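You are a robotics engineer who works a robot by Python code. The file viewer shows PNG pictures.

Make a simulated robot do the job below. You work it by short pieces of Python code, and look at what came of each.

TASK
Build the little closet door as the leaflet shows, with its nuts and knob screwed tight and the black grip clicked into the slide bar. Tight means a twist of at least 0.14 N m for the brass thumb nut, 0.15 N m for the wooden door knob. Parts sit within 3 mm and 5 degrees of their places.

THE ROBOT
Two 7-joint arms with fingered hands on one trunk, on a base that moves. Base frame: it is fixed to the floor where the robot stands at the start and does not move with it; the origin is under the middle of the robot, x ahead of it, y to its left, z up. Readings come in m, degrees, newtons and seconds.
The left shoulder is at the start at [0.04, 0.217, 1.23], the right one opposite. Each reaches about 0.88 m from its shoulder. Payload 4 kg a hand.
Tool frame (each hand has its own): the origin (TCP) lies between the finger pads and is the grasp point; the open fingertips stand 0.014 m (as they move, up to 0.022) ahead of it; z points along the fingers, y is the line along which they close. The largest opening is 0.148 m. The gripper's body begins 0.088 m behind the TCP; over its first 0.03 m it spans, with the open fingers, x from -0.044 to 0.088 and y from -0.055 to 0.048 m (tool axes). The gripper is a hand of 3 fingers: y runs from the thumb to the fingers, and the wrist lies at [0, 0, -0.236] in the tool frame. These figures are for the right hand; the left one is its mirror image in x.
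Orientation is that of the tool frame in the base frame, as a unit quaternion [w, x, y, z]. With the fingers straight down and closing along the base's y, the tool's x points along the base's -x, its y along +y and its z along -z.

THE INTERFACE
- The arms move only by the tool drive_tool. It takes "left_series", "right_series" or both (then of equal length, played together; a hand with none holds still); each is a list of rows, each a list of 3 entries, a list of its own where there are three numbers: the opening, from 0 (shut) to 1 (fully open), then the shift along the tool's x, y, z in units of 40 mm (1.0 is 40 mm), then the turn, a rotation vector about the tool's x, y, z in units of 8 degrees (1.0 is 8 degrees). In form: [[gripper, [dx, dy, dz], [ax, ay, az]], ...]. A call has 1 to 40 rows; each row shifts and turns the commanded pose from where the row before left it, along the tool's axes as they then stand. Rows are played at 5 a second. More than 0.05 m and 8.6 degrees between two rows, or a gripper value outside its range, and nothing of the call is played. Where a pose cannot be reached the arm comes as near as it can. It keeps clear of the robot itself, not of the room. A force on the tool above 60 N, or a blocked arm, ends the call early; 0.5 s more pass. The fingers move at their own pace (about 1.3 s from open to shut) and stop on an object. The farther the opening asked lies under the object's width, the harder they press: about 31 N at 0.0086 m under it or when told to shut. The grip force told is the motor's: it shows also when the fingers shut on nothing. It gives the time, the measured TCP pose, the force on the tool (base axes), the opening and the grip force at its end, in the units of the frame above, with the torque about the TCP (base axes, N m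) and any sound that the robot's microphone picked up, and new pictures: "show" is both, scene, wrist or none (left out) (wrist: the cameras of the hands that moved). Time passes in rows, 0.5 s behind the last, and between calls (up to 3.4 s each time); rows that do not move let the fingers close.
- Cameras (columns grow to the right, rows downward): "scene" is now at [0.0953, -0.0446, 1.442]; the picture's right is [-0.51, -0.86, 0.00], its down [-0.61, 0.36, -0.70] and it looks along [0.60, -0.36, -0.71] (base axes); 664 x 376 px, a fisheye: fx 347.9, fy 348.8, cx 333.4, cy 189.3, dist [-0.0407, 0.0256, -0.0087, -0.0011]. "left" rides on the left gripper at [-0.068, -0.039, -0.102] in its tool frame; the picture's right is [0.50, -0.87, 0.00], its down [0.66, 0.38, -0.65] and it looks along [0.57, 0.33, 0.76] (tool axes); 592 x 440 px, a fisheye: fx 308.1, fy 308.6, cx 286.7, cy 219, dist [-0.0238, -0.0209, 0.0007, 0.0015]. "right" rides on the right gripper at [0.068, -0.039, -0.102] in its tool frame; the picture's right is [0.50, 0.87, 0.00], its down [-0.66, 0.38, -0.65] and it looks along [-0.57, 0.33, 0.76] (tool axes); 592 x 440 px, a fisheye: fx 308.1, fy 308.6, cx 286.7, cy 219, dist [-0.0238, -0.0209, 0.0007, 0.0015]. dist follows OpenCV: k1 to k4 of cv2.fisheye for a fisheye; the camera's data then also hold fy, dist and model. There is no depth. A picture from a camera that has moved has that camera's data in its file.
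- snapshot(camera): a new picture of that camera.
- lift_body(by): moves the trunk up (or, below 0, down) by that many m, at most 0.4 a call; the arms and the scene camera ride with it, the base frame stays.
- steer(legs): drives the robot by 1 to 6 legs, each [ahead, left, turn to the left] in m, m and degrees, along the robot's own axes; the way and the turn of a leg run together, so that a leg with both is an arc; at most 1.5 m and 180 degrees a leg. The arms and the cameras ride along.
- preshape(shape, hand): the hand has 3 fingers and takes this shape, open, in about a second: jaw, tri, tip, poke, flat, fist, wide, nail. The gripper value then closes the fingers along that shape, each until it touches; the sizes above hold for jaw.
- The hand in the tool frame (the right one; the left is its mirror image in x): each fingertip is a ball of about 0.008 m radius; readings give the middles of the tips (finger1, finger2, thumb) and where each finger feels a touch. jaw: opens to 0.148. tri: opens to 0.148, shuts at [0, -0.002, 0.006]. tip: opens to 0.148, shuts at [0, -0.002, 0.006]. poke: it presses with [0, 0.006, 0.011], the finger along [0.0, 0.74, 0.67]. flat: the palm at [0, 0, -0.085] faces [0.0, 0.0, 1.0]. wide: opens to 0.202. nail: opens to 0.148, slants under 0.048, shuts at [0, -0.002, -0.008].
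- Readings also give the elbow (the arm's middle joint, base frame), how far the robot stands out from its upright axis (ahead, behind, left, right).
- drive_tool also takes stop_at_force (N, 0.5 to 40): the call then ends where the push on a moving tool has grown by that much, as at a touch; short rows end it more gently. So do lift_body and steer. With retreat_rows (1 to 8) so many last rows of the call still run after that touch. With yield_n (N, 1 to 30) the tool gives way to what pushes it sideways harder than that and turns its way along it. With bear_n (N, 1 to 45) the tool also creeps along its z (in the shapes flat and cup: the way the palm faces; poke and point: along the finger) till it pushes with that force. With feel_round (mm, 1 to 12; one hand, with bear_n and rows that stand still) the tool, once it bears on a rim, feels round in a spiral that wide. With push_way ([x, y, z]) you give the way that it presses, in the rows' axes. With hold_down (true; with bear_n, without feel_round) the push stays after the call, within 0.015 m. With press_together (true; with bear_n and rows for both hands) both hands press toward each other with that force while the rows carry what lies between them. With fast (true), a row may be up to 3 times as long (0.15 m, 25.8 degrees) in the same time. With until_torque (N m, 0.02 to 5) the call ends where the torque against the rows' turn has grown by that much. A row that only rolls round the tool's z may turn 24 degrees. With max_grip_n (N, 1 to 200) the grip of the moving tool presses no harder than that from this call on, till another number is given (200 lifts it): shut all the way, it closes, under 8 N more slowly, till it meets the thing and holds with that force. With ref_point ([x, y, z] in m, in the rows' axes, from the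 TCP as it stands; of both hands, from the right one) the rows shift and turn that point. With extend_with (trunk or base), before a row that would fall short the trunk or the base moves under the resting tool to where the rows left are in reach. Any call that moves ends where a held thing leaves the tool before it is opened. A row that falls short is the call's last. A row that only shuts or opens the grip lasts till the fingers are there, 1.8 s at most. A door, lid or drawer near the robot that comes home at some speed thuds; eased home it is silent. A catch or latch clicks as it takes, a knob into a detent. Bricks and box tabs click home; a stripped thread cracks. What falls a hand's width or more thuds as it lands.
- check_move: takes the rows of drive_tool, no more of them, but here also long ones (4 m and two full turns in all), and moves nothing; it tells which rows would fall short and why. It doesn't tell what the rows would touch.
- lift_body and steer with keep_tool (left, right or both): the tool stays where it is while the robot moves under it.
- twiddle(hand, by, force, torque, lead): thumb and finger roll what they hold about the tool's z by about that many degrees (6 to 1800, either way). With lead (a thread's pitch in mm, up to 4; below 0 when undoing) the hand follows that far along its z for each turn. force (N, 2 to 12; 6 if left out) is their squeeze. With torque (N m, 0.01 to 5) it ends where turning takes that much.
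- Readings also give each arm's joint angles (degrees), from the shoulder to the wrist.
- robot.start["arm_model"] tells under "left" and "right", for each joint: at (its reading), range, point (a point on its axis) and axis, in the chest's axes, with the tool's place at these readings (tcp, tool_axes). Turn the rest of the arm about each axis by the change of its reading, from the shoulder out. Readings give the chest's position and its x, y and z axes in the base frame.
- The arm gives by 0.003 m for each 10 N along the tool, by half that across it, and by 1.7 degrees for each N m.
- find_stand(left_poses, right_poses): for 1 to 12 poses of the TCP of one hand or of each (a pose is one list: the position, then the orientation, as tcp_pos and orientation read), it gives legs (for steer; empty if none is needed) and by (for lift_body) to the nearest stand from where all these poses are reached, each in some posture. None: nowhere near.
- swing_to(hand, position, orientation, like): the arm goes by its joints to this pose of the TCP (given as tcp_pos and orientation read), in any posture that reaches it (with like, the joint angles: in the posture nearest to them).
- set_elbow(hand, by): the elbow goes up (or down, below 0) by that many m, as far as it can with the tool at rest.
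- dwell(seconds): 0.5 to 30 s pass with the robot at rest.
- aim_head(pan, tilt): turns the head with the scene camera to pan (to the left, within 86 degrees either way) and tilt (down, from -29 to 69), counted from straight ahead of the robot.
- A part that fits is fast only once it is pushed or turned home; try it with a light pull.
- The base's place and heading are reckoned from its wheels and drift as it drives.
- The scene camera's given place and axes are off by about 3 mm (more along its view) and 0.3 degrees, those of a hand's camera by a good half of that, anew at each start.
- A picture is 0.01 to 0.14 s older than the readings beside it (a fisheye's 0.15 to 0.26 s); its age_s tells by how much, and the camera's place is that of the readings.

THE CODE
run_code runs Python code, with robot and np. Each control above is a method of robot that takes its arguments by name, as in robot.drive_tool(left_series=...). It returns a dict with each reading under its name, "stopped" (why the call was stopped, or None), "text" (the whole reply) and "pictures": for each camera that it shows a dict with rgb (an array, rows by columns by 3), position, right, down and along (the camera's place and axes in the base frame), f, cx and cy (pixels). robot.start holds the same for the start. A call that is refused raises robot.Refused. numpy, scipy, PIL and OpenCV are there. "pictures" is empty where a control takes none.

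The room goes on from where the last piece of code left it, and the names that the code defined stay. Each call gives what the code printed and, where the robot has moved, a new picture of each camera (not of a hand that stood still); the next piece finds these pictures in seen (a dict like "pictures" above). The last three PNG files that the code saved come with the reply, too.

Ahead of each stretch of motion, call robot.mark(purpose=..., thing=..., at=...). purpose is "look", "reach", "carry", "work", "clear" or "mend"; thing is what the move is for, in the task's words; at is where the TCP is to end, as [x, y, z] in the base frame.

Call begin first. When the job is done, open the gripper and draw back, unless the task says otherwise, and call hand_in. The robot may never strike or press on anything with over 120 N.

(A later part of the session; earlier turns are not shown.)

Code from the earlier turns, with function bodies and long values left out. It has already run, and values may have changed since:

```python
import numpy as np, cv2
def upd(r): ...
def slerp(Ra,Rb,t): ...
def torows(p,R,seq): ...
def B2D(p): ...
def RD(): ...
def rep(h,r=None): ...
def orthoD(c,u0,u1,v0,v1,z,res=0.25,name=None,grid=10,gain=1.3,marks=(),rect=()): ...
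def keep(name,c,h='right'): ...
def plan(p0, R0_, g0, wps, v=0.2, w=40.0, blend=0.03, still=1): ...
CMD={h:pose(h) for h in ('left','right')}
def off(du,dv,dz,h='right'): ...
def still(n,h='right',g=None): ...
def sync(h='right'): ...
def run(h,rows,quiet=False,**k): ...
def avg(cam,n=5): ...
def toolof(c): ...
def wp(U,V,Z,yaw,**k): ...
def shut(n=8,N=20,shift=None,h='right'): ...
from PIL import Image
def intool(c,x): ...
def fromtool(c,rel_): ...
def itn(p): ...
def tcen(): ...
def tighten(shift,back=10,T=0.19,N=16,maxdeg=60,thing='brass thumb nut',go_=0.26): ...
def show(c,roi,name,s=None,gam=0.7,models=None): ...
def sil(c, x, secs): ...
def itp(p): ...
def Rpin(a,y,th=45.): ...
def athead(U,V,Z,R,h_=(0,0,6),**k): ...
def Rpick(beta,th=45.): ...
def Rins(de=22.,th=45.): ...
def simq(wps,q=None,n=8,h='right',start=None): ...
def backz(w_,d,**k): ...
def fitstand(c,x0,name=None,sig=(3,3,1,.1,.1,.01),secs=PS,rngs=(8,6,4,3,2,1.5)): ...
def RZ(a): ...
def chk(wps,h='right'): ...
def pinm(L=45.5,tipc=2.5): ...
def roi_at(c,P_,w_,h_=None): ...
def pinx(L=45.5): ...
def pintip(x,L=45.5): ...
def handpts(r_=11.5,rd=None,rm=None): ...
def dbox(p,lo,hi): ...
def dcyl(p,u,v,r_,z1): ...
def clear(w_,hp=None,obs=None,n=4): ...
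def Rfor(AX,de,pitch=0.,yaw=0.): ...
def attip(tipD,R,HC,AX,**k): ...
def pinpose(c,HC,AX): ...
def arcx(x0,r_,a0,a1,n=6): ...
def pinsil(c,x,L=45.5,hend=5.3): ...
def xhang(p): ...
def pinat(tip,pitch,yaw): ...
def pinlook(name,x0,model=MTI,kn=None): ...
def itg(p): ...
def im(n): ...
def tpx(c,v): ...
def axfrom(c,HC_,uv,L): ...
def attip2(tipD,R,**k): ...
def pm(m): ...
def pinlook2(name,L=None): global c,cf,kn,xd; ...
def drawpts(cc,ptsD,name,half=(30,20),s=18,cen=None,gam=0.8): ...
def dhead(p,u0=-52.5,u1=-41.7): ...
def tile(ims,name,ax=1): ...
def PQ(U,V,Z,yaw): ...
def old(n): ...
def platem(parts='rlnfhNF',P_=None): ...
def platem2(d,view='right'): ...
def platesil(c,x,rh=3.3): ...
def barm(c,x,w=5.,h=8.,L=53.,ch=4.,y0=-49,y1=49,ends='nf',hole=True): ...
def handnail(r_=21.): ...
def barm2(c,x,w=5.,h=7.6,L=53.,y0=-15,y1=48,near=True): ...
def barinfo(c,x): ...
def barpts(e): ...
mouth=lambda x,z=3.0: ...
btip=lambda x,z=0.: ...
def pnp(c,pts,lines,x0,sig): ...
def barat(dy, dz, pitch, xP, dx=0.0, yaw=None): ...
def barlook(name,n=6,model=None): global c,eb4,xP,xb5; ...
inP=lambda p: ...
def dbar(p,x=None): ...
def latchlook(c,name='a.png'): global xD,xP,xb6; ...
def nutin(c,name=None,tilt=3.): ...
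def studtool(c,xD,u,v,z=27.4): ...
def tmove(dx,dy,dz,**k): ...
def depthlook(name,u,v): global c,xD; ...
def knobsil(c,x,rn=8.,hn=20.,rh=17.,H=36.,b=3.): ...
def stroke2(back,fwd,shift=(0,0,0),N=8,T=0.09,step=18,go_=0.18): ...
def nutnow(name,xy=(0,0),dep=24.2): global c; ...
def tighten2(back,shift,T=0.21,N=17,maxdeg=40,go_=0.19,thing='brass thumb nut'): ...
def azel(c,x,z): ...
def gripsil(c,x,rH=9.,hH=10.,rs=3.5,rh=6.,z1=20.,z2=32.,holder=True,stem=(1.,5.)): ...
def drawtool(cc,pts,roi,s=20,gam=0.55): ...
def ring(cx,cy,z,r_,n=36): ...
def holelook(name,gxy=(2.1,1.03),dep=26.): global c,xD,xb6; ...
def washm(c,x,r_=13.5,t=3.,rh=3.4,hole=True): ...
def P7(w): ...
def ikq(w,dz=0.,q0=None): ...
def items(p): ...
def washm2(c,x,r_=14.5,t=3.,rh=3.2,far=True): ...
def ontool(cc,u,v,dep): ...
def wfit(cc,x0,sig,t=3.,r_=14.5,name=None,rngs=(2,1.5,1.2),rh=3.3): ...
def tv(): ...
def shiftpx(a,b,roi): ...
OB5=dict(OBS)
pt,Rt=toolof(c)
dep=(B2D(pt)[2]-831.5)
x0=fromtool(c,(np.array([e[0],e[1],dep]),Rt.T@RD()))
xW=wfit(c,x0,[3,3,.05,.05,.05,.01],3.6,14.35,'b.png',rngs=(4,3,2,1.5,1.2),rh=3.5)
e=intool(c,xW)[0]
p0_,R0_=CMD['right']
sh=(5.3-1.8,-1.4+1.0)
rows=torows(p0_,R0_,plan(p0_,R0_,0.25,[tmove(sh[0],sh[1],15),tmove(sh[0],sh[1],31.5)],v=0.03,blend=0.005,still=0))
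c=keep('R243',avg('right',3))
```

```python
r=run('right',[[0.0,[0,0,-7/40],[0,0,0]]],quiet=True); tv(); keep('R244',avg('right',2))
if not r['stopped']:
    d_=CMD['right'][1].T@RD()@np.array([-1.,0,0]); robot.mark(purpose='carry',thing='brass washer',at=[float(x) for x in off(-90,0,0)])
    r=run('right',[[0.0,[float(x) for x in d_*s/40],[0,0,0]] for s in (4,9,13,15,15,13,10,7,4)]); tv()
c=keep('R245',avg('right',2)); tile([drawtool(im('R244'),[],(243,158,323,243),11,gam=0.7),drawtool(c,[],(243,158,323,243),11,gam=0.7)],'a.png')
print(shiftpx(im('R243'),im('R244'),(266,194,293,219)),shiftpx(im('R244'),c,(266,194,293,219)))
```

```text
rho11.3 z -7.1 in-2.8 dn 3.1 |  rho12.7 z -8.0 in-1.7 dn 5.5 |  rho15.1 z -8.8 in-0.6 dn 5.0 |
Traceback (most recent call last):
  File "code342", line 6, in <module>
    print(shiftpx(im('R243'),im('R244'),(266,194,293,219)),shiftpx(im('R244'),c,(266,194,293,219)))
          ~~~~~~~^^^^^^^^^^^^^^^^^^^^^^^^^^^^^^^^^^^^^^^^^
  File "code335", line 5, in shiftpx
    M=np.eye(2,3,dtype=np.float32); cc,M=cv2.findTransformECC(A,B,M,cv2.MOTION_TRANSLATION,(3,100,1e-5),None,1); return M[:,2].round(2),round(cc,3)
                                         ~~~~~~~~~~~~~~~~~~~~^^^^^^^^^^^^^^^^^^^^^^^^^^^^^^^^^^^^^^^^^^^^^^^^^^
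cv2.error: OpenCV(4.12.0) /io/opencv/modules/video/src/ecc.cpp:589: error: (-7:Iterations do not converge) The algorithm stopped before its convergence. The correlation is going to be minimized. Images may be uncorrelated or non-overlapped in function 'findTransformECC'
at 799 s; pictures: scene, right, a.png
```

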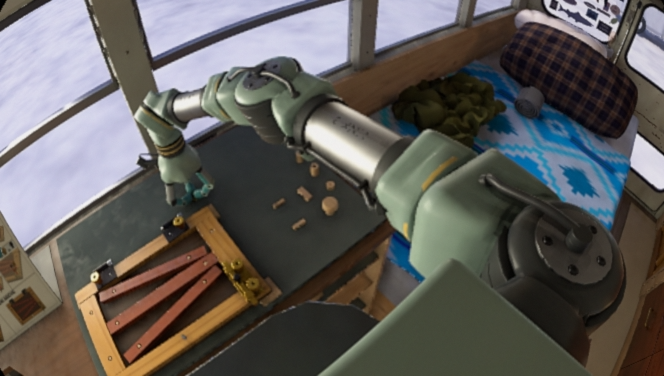

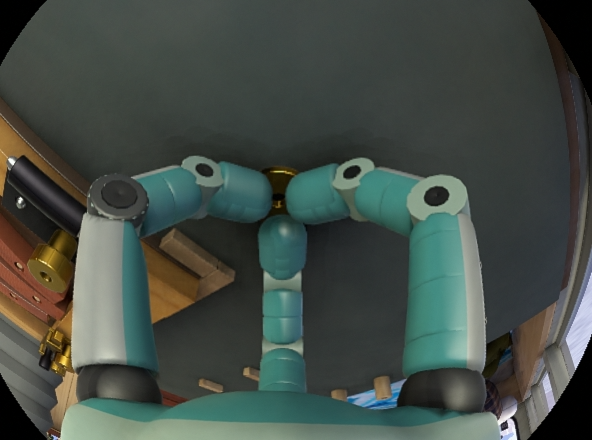

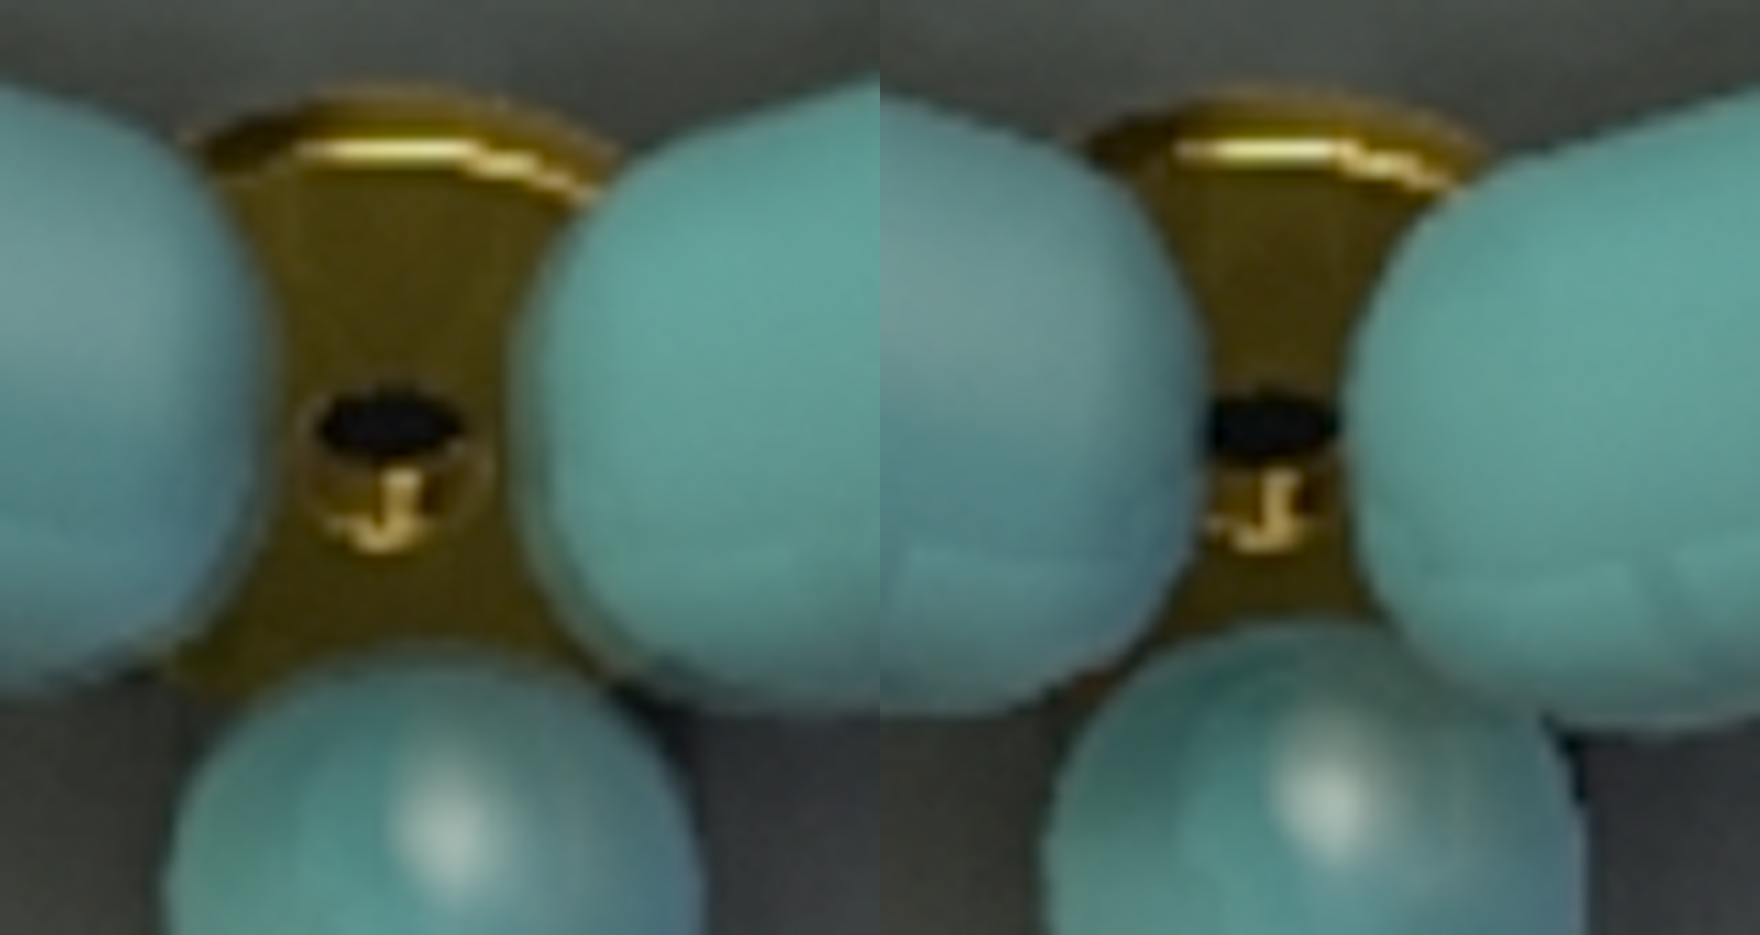

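```python
ims=[orthoD(im(n),285,345,15,65,840,res=0.1) for n in('R215','R202')]; tile(ims,'a.png')
show(im('R215'),(58,5,132,52),'b.png',s=14,gam=0.9)
rep('right')
```

```text
b.png origin 58 5 scale 14
right t=798.3 D=[171.8 184.7 837. ] yaw=-159.90 lean=[0.08 0.14] gap=11.5 gf=0.0 Fuvz=[-0.4 -0.   0.3] Muvz=[-0.01  0.02 -0.02] q=[83, 9, -110, 42, -103, 84, -101] elz=1.16
   tips [[9.6, 5.9, -7.1], [-10.6, 7.0, -8.0], [0.1, -15.1, -8.8]]
at 799 s; pictures: a.png, b.png
```

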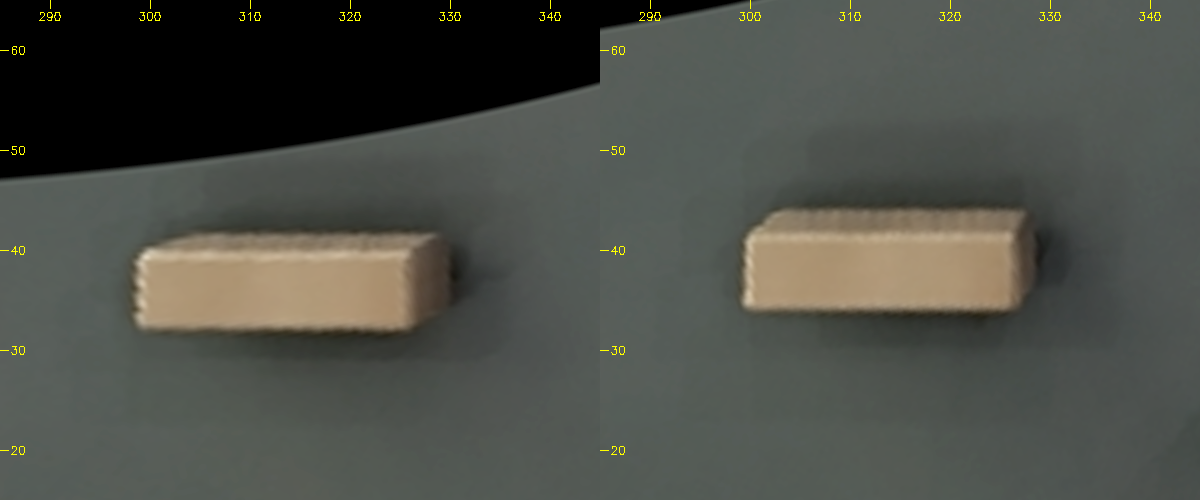

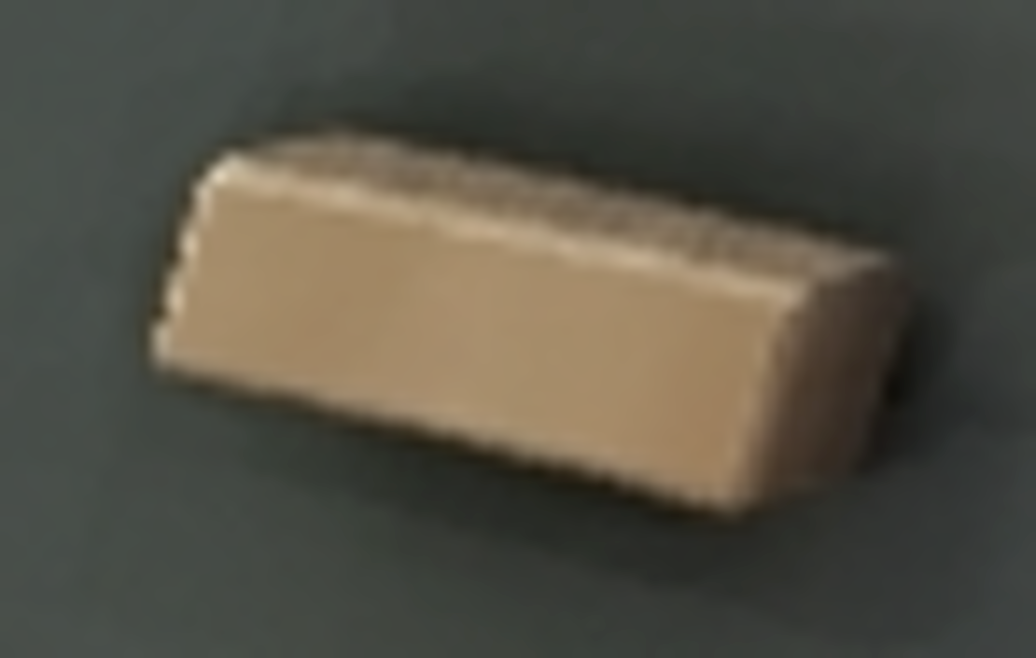

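```python
sync(); robot.mark(purpose='mend',thing='brass washer',at=[float(x) for x in off(0,0,-6)])
r=run('right',[[0.24,[0,0,0],[0,0,0]],[0.24,[0,0.3/40,2.5/40],[0,0,0]],[0.24,[0,0,2.2/40],[0,0,0]]],quiet=True)
r=run('right',still(8),bear_n=4.5); tv()
c=keep('R246',avg('right',2)); Image.fromarray(drawtool(c,[],(213,153,353,273),6,gam=0.7)).save('a.png')
```

```text
right t=802.3 D=[171.6 184.1 830.7] yaw=-159.67 lean=[-0.07  0.22] gap=35.6 gf=0.1 Fuvz=[-0.6  0.2  5.9] Muvz=[-0.03 -0.02  0.02] q=[82, 8, -110, 41, -103, 83, -102] elz=1.16
   tips [[22.7, 13.1, -7.8], [-22.5, 12.7, -9.0], [0.3, -26.0, -8.0]]
  | right_mean force: [-0.06, 0.05, 4.1]
  | right_touch: [[0.018, 0.0103, 0.0004], [-0.0187, 0.0086, 0.0004], [-0.0012, -0.0243, 0.0002]]
  rho26.2 z -7.8 in 5.5 dn 8.2 |  rho25.8 z -9.0 in 5.3 dn 9.4 |  rho26.0 z -8.0 in 1.7 dn 8.2 |
at 802 s; pictures: scene, right, a.png
```

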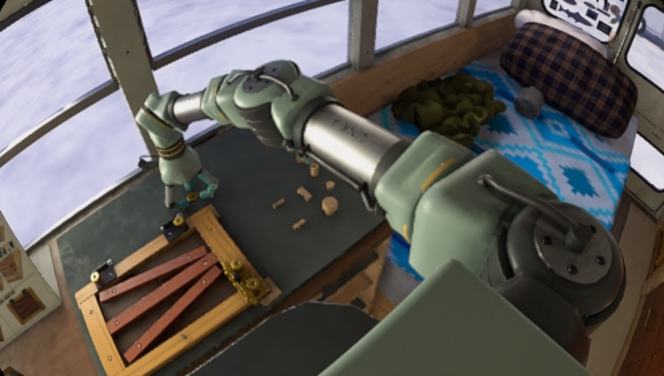

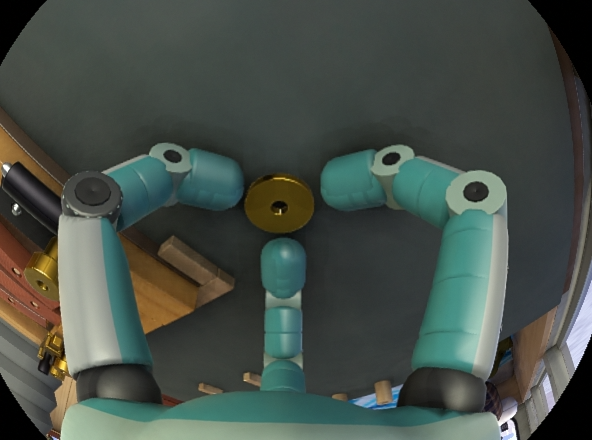

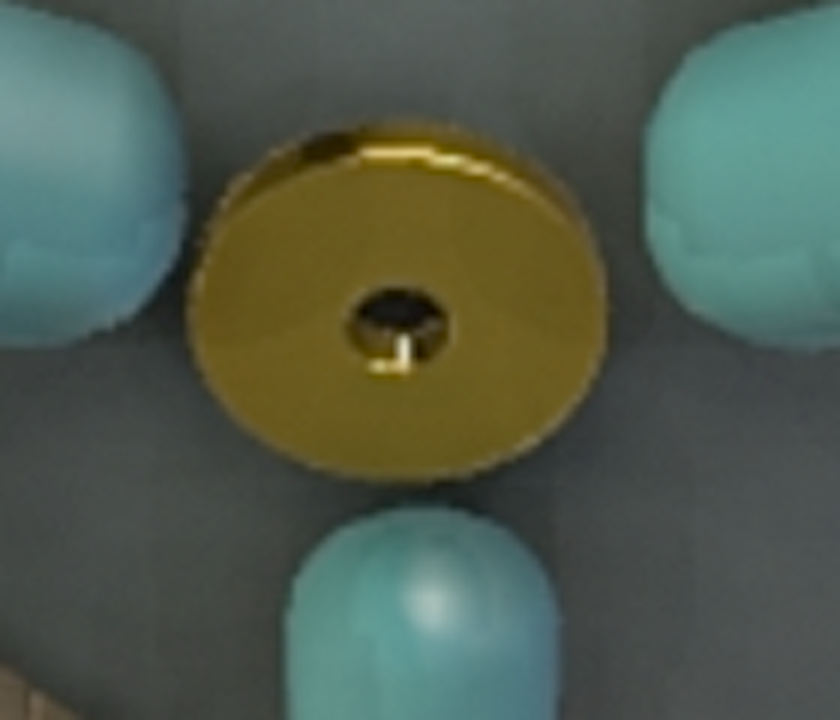

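```python
ws=[wp(172,184,845,200),wp(235,160,846,194),wp(285,90,846,186),wp(306,37,846,180)]
for w in ws: print(clear(w,handnail(19),{k:v for k,v in OB5.items() if k!='mat'},2))
r=run('right',still(6,g=0.0),max_grip_n=7,bear_n=5); tv(); print(tcen())
c=keep('R247',avg('right',2)); tile([drawtool(im('R235'),[],(233,148,333,248),9,gam=0.7),drawtool(c,[],(233,148,333,248),9,gam=0.7)],'a.png')
```

```text
[('th1/kn1', 23.3), ('f21/jig', 25.6)]
[('th1/jig', 20.4), ('th0/jig', 20.5)]
[('th1/jig', 44.0), ('th2/door', 44.8)]
[('th2/door', 61.7), ('th1/door', 63.3)]
right t=803.8 D=[173.1 183.7 830.4] yaw=-159.67 lean=[0.04 0.25] gap=24.1 gf=5.1 Fuvz=[0.4 0.5 4.3] Muvz=[-0.04  0.02 -0.01] q=[82, 8, -110, 41, -103, 83, -101] elz=1.16
   tips [[16.3, 8.5, -9.0], [-15.6, 9.3, -9.4], [-0.5, -19.9, -8.7]]
  | right_mean force: [-0.06, 0.0, 4.08]
  | right_touch: [[0.0126, 0.0042, -0.0049], [-0.0126, 0.0047, -0.003], [-0.0004, -0.0144, -0.0047]]
  rho18.4 z -9.0 in 5.3 dn 4.1 |  rho18.2 z -9.4 in 4.9 dn 6.4 |  rho19.9 z -8.7 in 5.5 dn 4.0 |
[-0.1035 -0.7643]
at 804 s; pictures: scene, right, a.png
```

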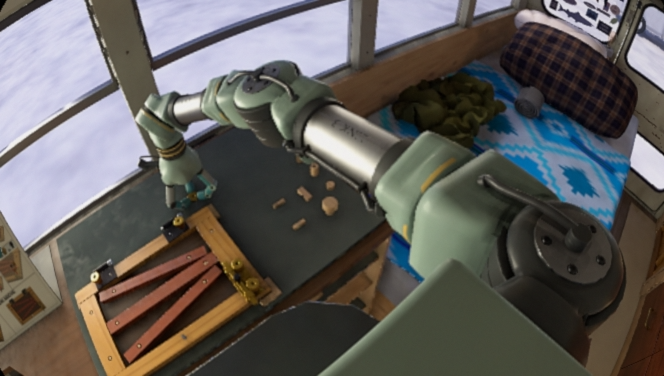

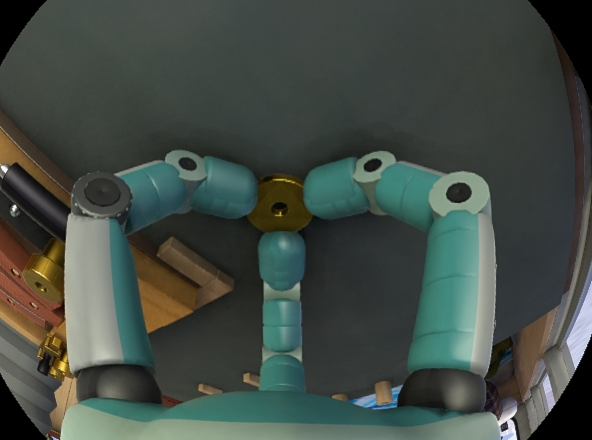

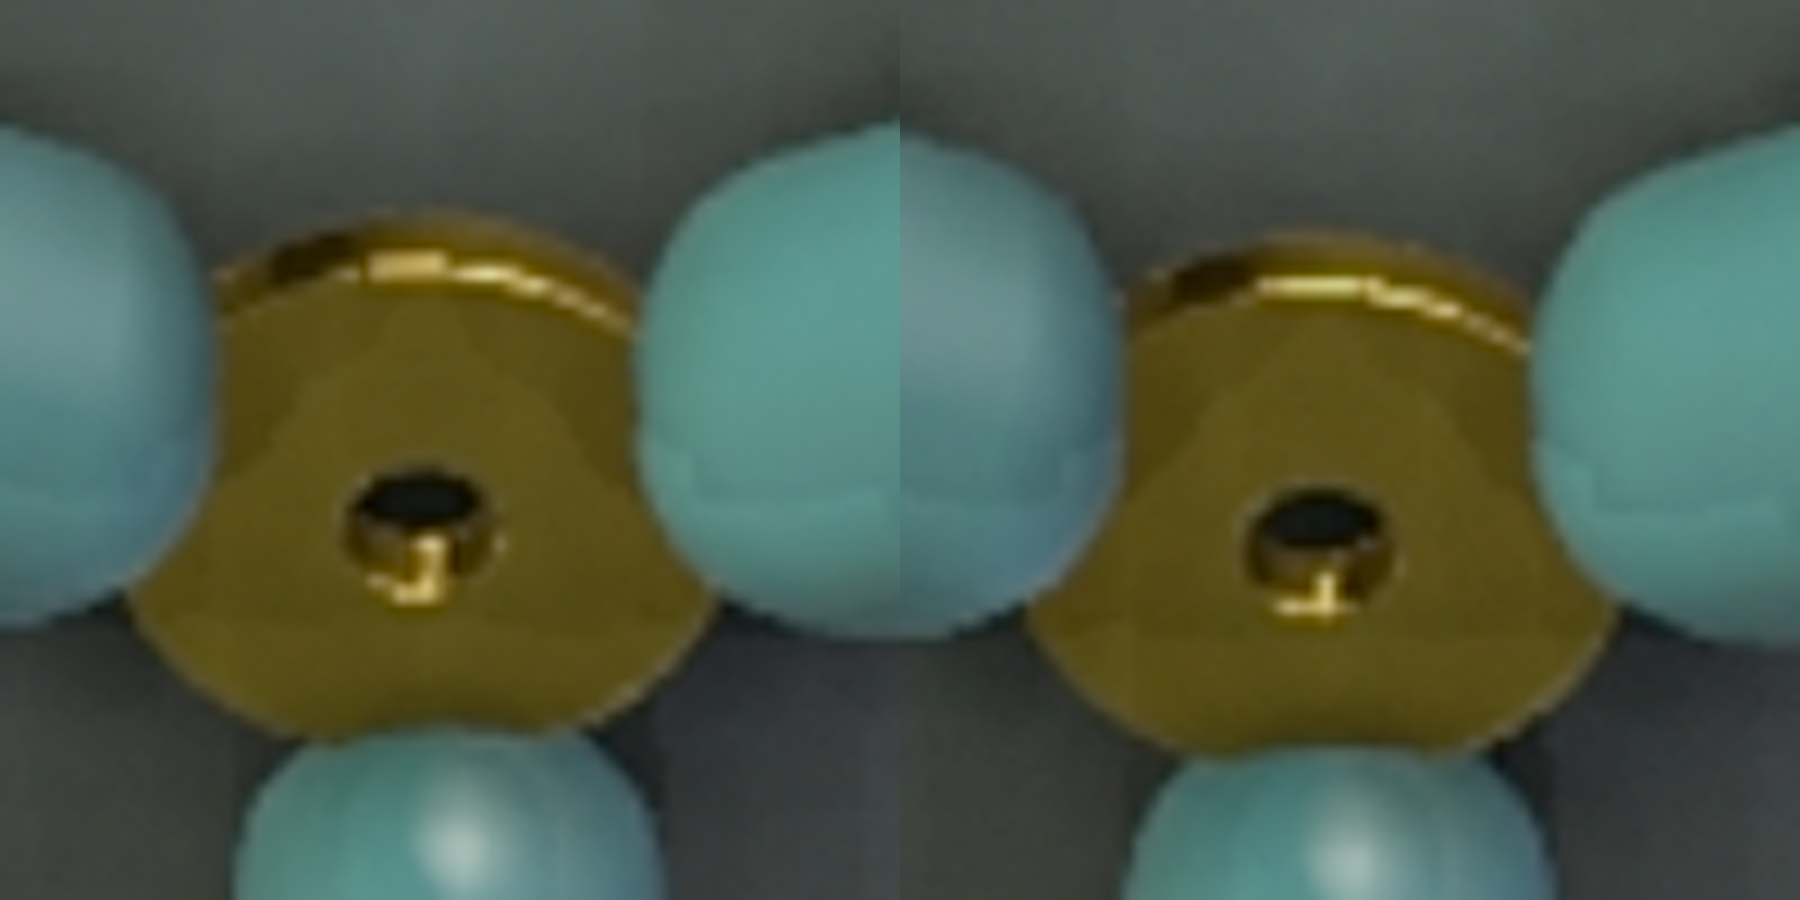

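```python
def eased(ws,n,g=0.0,blend=0.02,ramp=0.2,hold=0):
    p0_,R0_=CMD['right']; seq=plan(p0_,R0_,g,ws,v=0.02,w=40,blend=blend,still=0)
    P_=np.array([p0_]+[s[0] for s in seq]); Rs=[R0_]+[s[1] for s in seq]; L_=np.r_[0,np.cumsum(np.linalg.norm(np.diff(P_,axis=0),axis=1))]
    tt=(np.arange(n)+.5)/n; vv=np.minimum(1,np.minimum(tt,1-tt)/ramp); ss=np.cumsum(vv)/vv.sum()*L_[-1]; out=[]
    for s in ss:
        k=float(np.interp(s,L_,np.arange(len(L_)))); i=min(int(k),len(L_)-2); f=k-i; out.append((P_[i]*(1-f)+P_[i+1]*f,slerp(Rs[i],Rs[i+1],f),g))
    return torows(p0_,R0_,out+[out[-1]]*hold)
ws=[wp(173,184,842,200.3),wp(235,160,842,194),wp(282,92,846,186),wp(306,37,847,180)]
rows=eased(ws,14,blend=0.008,ramp=0.25); print([round(float(np.linalg.norm(x[1]))*40,1) for x in rows])
robot.mark(purpose='mend',thing='brass washer',at=[float(x) for x in ws[-1]['p']])
r=run('right',rows)
if not r['stopped']: tv()
c=keep('R248',avg('right',1)); Image.fromarray(drawtool(c,[],(213,143,353,273),9,gam=0.7)).save('a.png')
```

```text
[3.0, 8.4, 14.4, 20.7, 20.7, 20.3, 20.7, 20.7, 20.7, 20.7, 20.7, 14.8, 8.9, 3.0]
right t=807.7 D=[305.5  36.7 846.5] yaw=-179.88 lean=[ 0.01 -0.11] gap=22.6 gf=6.9 Fuvz=[-0.2 -1.2 -0.1] Muvz=[ 0.02  0.04 -0.01] q=[88, 44, -113, 98, -117, 79, -57] elz=1.20
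   tips [[16.3, 8.5, -9.0], [-17.0, 8.5, -9.3], [0.3, -19.8, -7.9]]
  | right_touch: [[0.0125, 0.0038, -0.0023], [-0.0128, 0.0039, -0.002], [-0.002, -0.0153, -0.0025]]
  rho18.4 z -9.0 in 5.5 dn 6.7 |  rho19.0 z -9.3 in 5.8 dn 7.3 |  rho19.8 z -7.9 in 4.5 dn 5.4 |
at 808 s; pictures: scene, right, a.png
```

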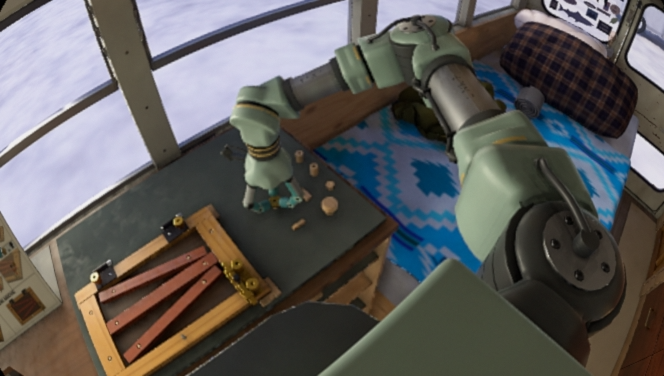

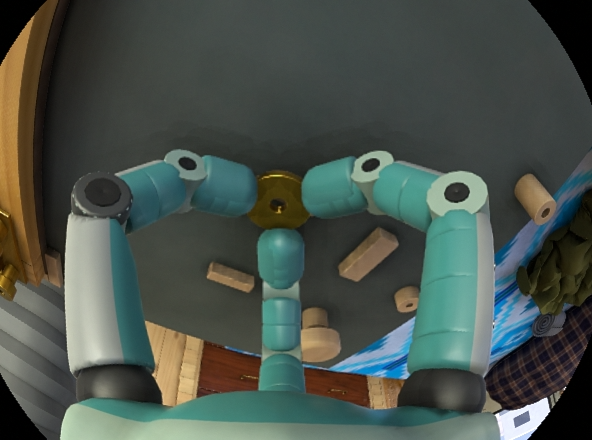

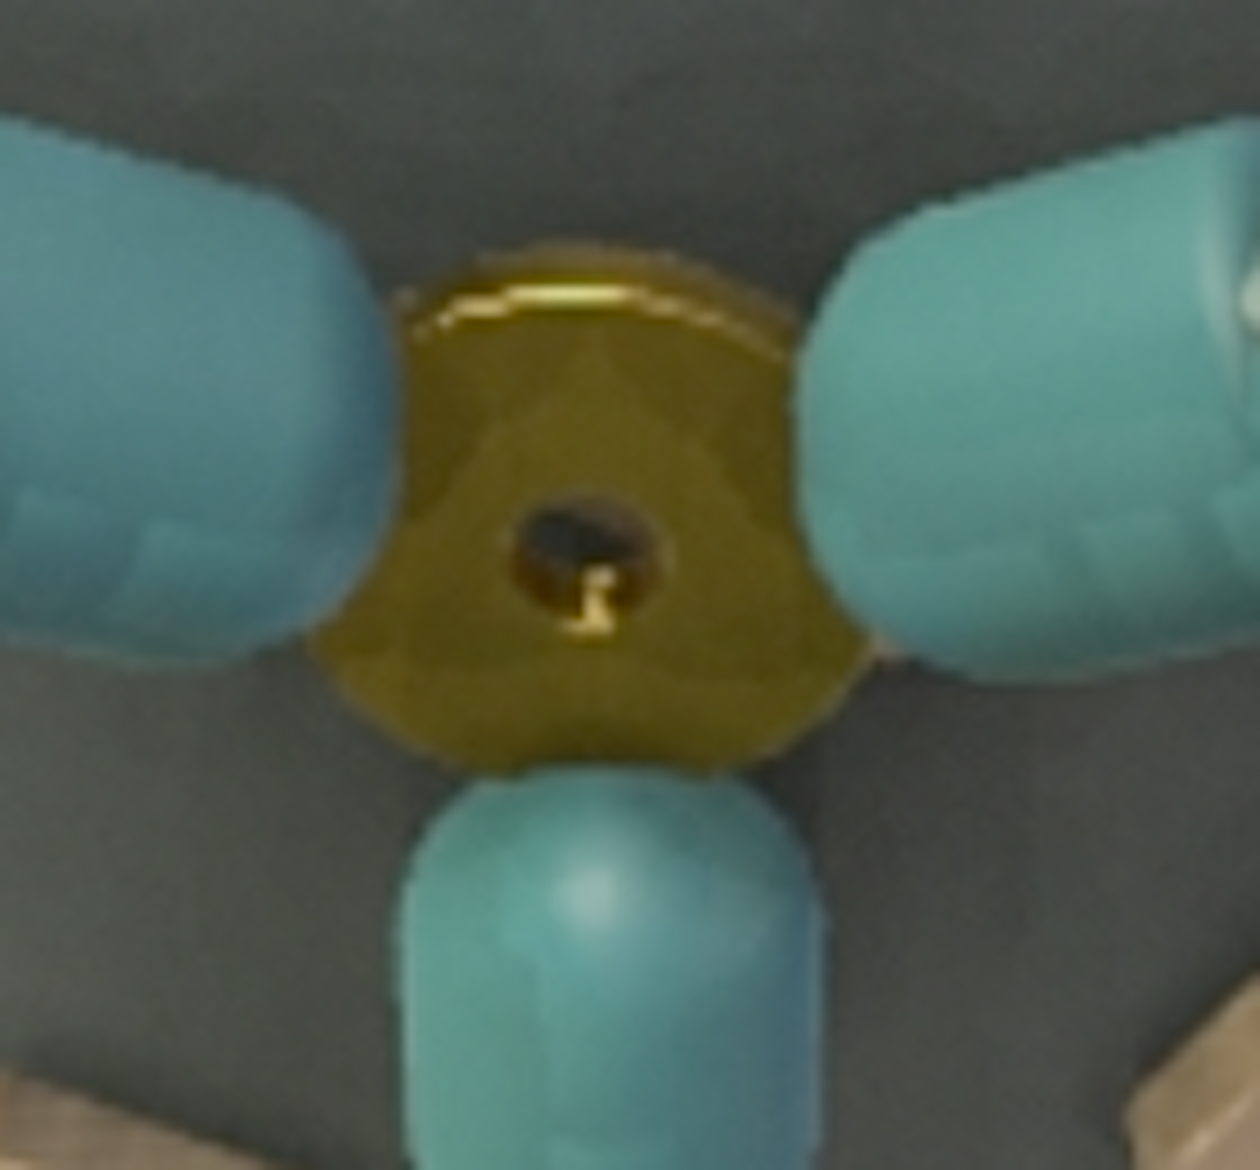

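```python
c=im('R248'); pt,Rt=toolof(c)
e=ontool(c,213+(588+.5)/9-.5,143+(557+.5)/9-.5,-3.0); print('washer in tool',e.round(1),'in door',B2D(pt+Rt@e/1000).round(1),'TCP',B2D(pt).round(1))
a=orthoD(im('R202'),285,395,-50,60,840.5,res=0.15,grid=10); b=orthoD(c,285,395,-50,60,840.5,res=0.15,grid=10); tile([a,b],'a.png')
```

```text
washer in tool [ 2.1 -2.  -3. ] in door [303.4  37.4 850.1] TCP [305.4  35.3 847.1]
at 808 s; pictures: a.png
```

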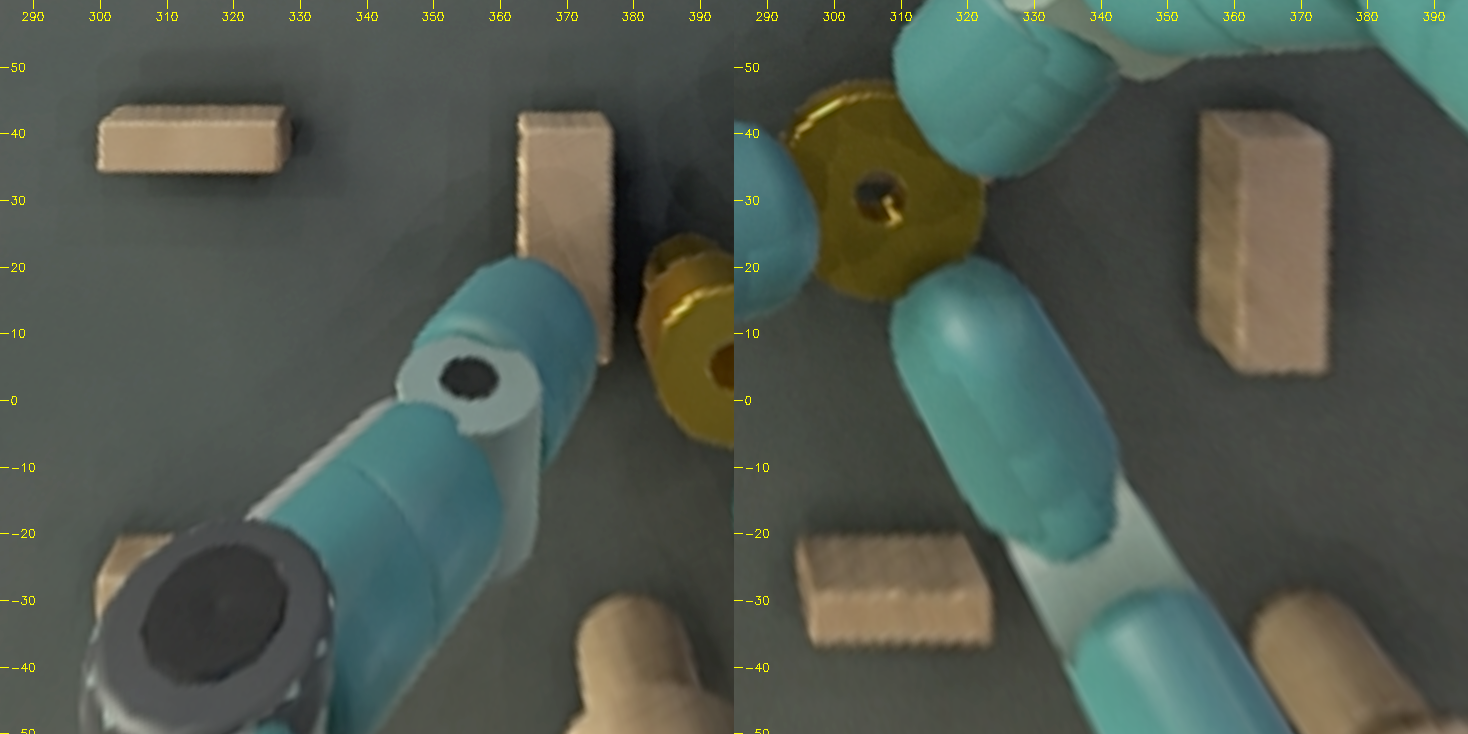

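```python
d_=CMD['right'][1].T@RD()@np.array([0,-0.7,0])
r=run('right',[[0.0,[d_[0]/40,d_[1]/40,2.5/40],[0,0,0]]]+[[0.0,[0,0,1.5/40],[0,0,0]]]*5,stop_at_force=2); tv()
c=keep('R249',avg('right',1)); Image.fromarray(drawtool(c,[],(213,143,353,273),7,gam=0.7)).save('a.png')
```

```text
right t=809.2 D=[305.8  37.2 840.2] yaw=-179.88 lean=[-0.11 -0.01] gap=22.6 gf=6.7 Fuvz=[0.6 0.6 1.3] Muvz=[ 0.04  0.01 -0.02] q=[88, 43, -113, 97, -117, 78, -56] elz=1.19
   tips [[16.2, 7.9, -8.7], [-17.0, 8.5, -9.3], [0.3, -19.8, -7.9]]
  STOPPED: stopped in row 5 (right hand): the force on the tool changed by as much as was asked; the commanded pose now lies on the row's line, as far along as the tool got
  | right_touch: [[0.0131, 0.0046, -0.0023], [-0.0131, 0.0046, -0.0023], [-0.0015, -0.0146, -0.0014]]
  | stopped in row 5 (right hand): the force on the tool changed by as much as was asked; the commanded pose now lies on the row's line, as far along as the tool got
  rho18.0 z -8.7 in 4.2 dn 6.4 |  rho19.0 z -9.3 in 5.2 dn 7.0 |  rho19.8 z -7.9 in 5.2 dn 6.5 |
at 809 s; pictures: scene, right, a.png
```

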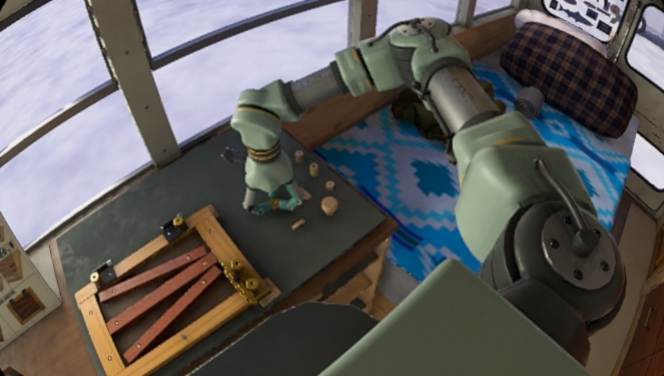

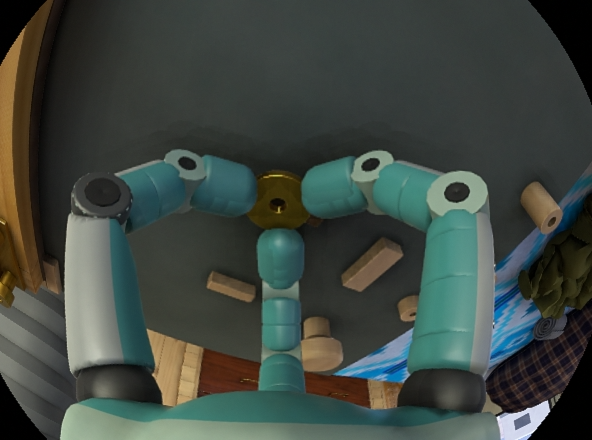

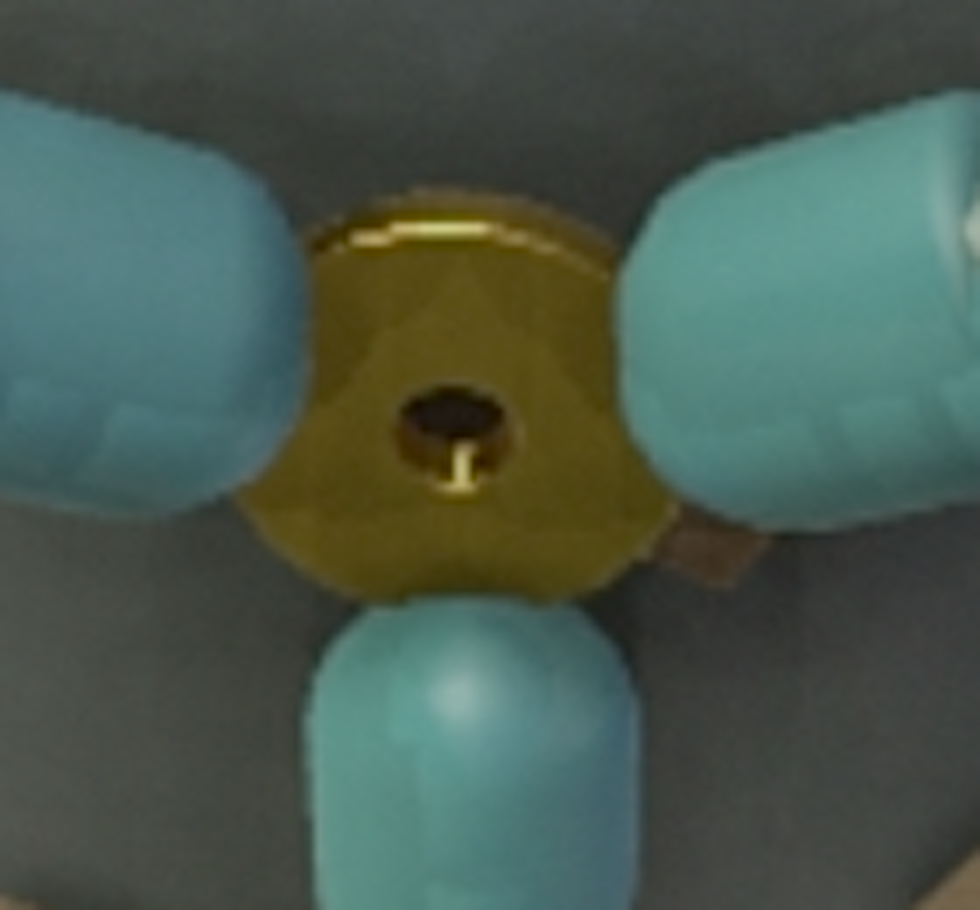

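```python
c=im('R249'); pt,Rt=toolof(c)
e=ontool(c,213+(456+.5)/7-.5,143+(435+.5)/7-.5,-3.0); k=ontool(c,213+(722+.5)/7-.5,143+(587+.5)/7-.5,0.6)
dv=RD().T@Rt@(e-k); print('washer centre from block corner',dv.round(1))
if 2<dv[1]<6.3 and -25<dv[0]<-15:
    r=run('right',[[0.225,[0,0,0],[0,0,0]]],quiet=True)
    c=keep('R250',avg('right',1))
    r=run('right',[[0.225,[0,-0.3/40,1.8/40],[0,0,0]]]*4,stop_at_force=2)
    c=keep('R251',avg('right',2)); tile([drawtool(im('R250'),[],(213,153,353,273),6,gam=0.7),drawtool(c,[],(213,153,353,273),6,gam=0.7)],'a.png')
```

```text
washer centre from block corner [-21.8   4.8   3.6]
right t=811.5 D=[304.4  35.8 834.6] yaw=-179.88 lean=[-0.11 -0.01] gap=32.3 gf=0.0 Fuvz=[-0.1 -0.3  0.6] Muvz=[0.03 0.02 0.  ] q=[87, 43, -113, 97, -118, 77, -56] elz=1.19
   tips [[20.7, 11.9, -8.5], [-21.8, 11.8, -8.2], [0.5, -25.1, -8.5]]
at 811 s; pictures: scene, right, a.png
```

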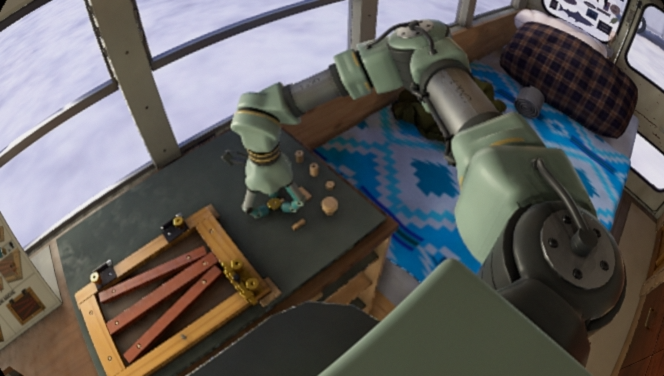

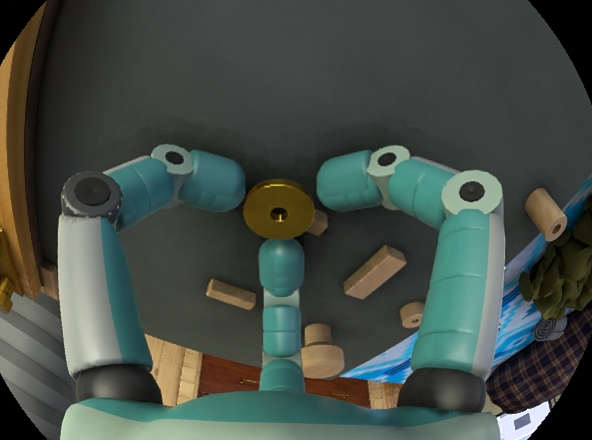

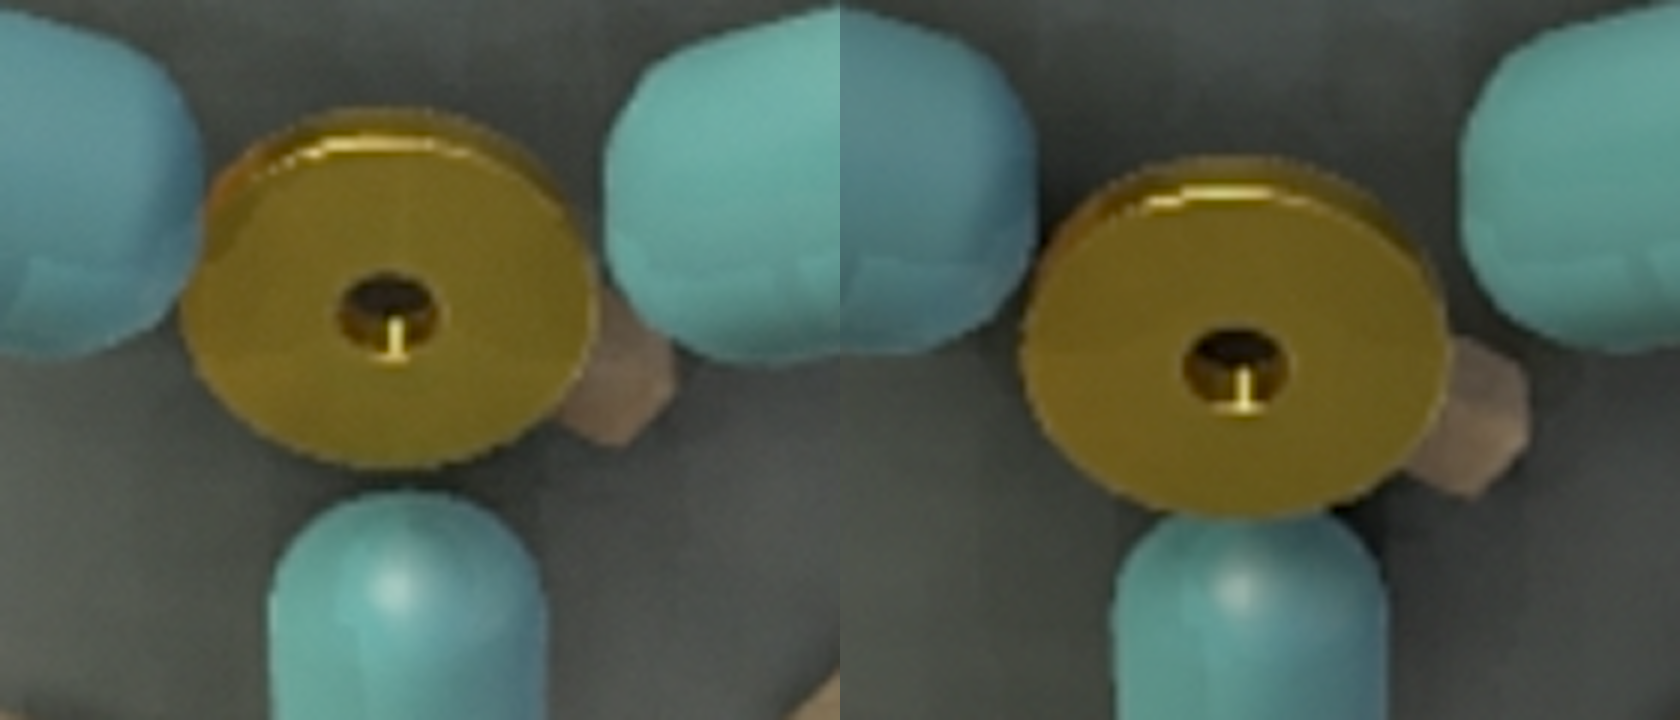

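```python
r=shut(n=5,N=7,shift=(0.3,-0.4,0.8)); tv(); print(tcen())
c=keep('R252',avg('right',3)); Image.fromarray(drawtool(c,[],(223,158,343,268),9,gam=0.7)).save('a.png')
```

```text
right t=812.9 D=[304.2  35.9 832.7] yaw=-179.88 lean=[-0.11 -0.01] gap=24.2 gf=6.9 Fuvz=[-0.   0.5  0.7] Muvz=[-0.01  0.01  0.02] q=[86, 43, -113, 96, -118, 77, -56] elz=1.19
   tips [[14.5, 9.2, -9.5], [-15.4, 8.5, -9.4], [0.2, -19.7, -8.8]]
  | right_touch: [[0.0116, 0.0049, -0.0087], [-0.0123, 0.0051, -0.0087], [-0.0005, -0.0139, -0.0088]]
  rho17.2 z -9.5 in 4.8 dn 0.8 |  rho17.6 z -9.4 in 4.4 dn 0.7 |  rho19.7 z -8.8 in 5.8 dn 0.0 |
[-0.3975 -0.6721]
at 813 s; pictures: scene, right, a.png
```

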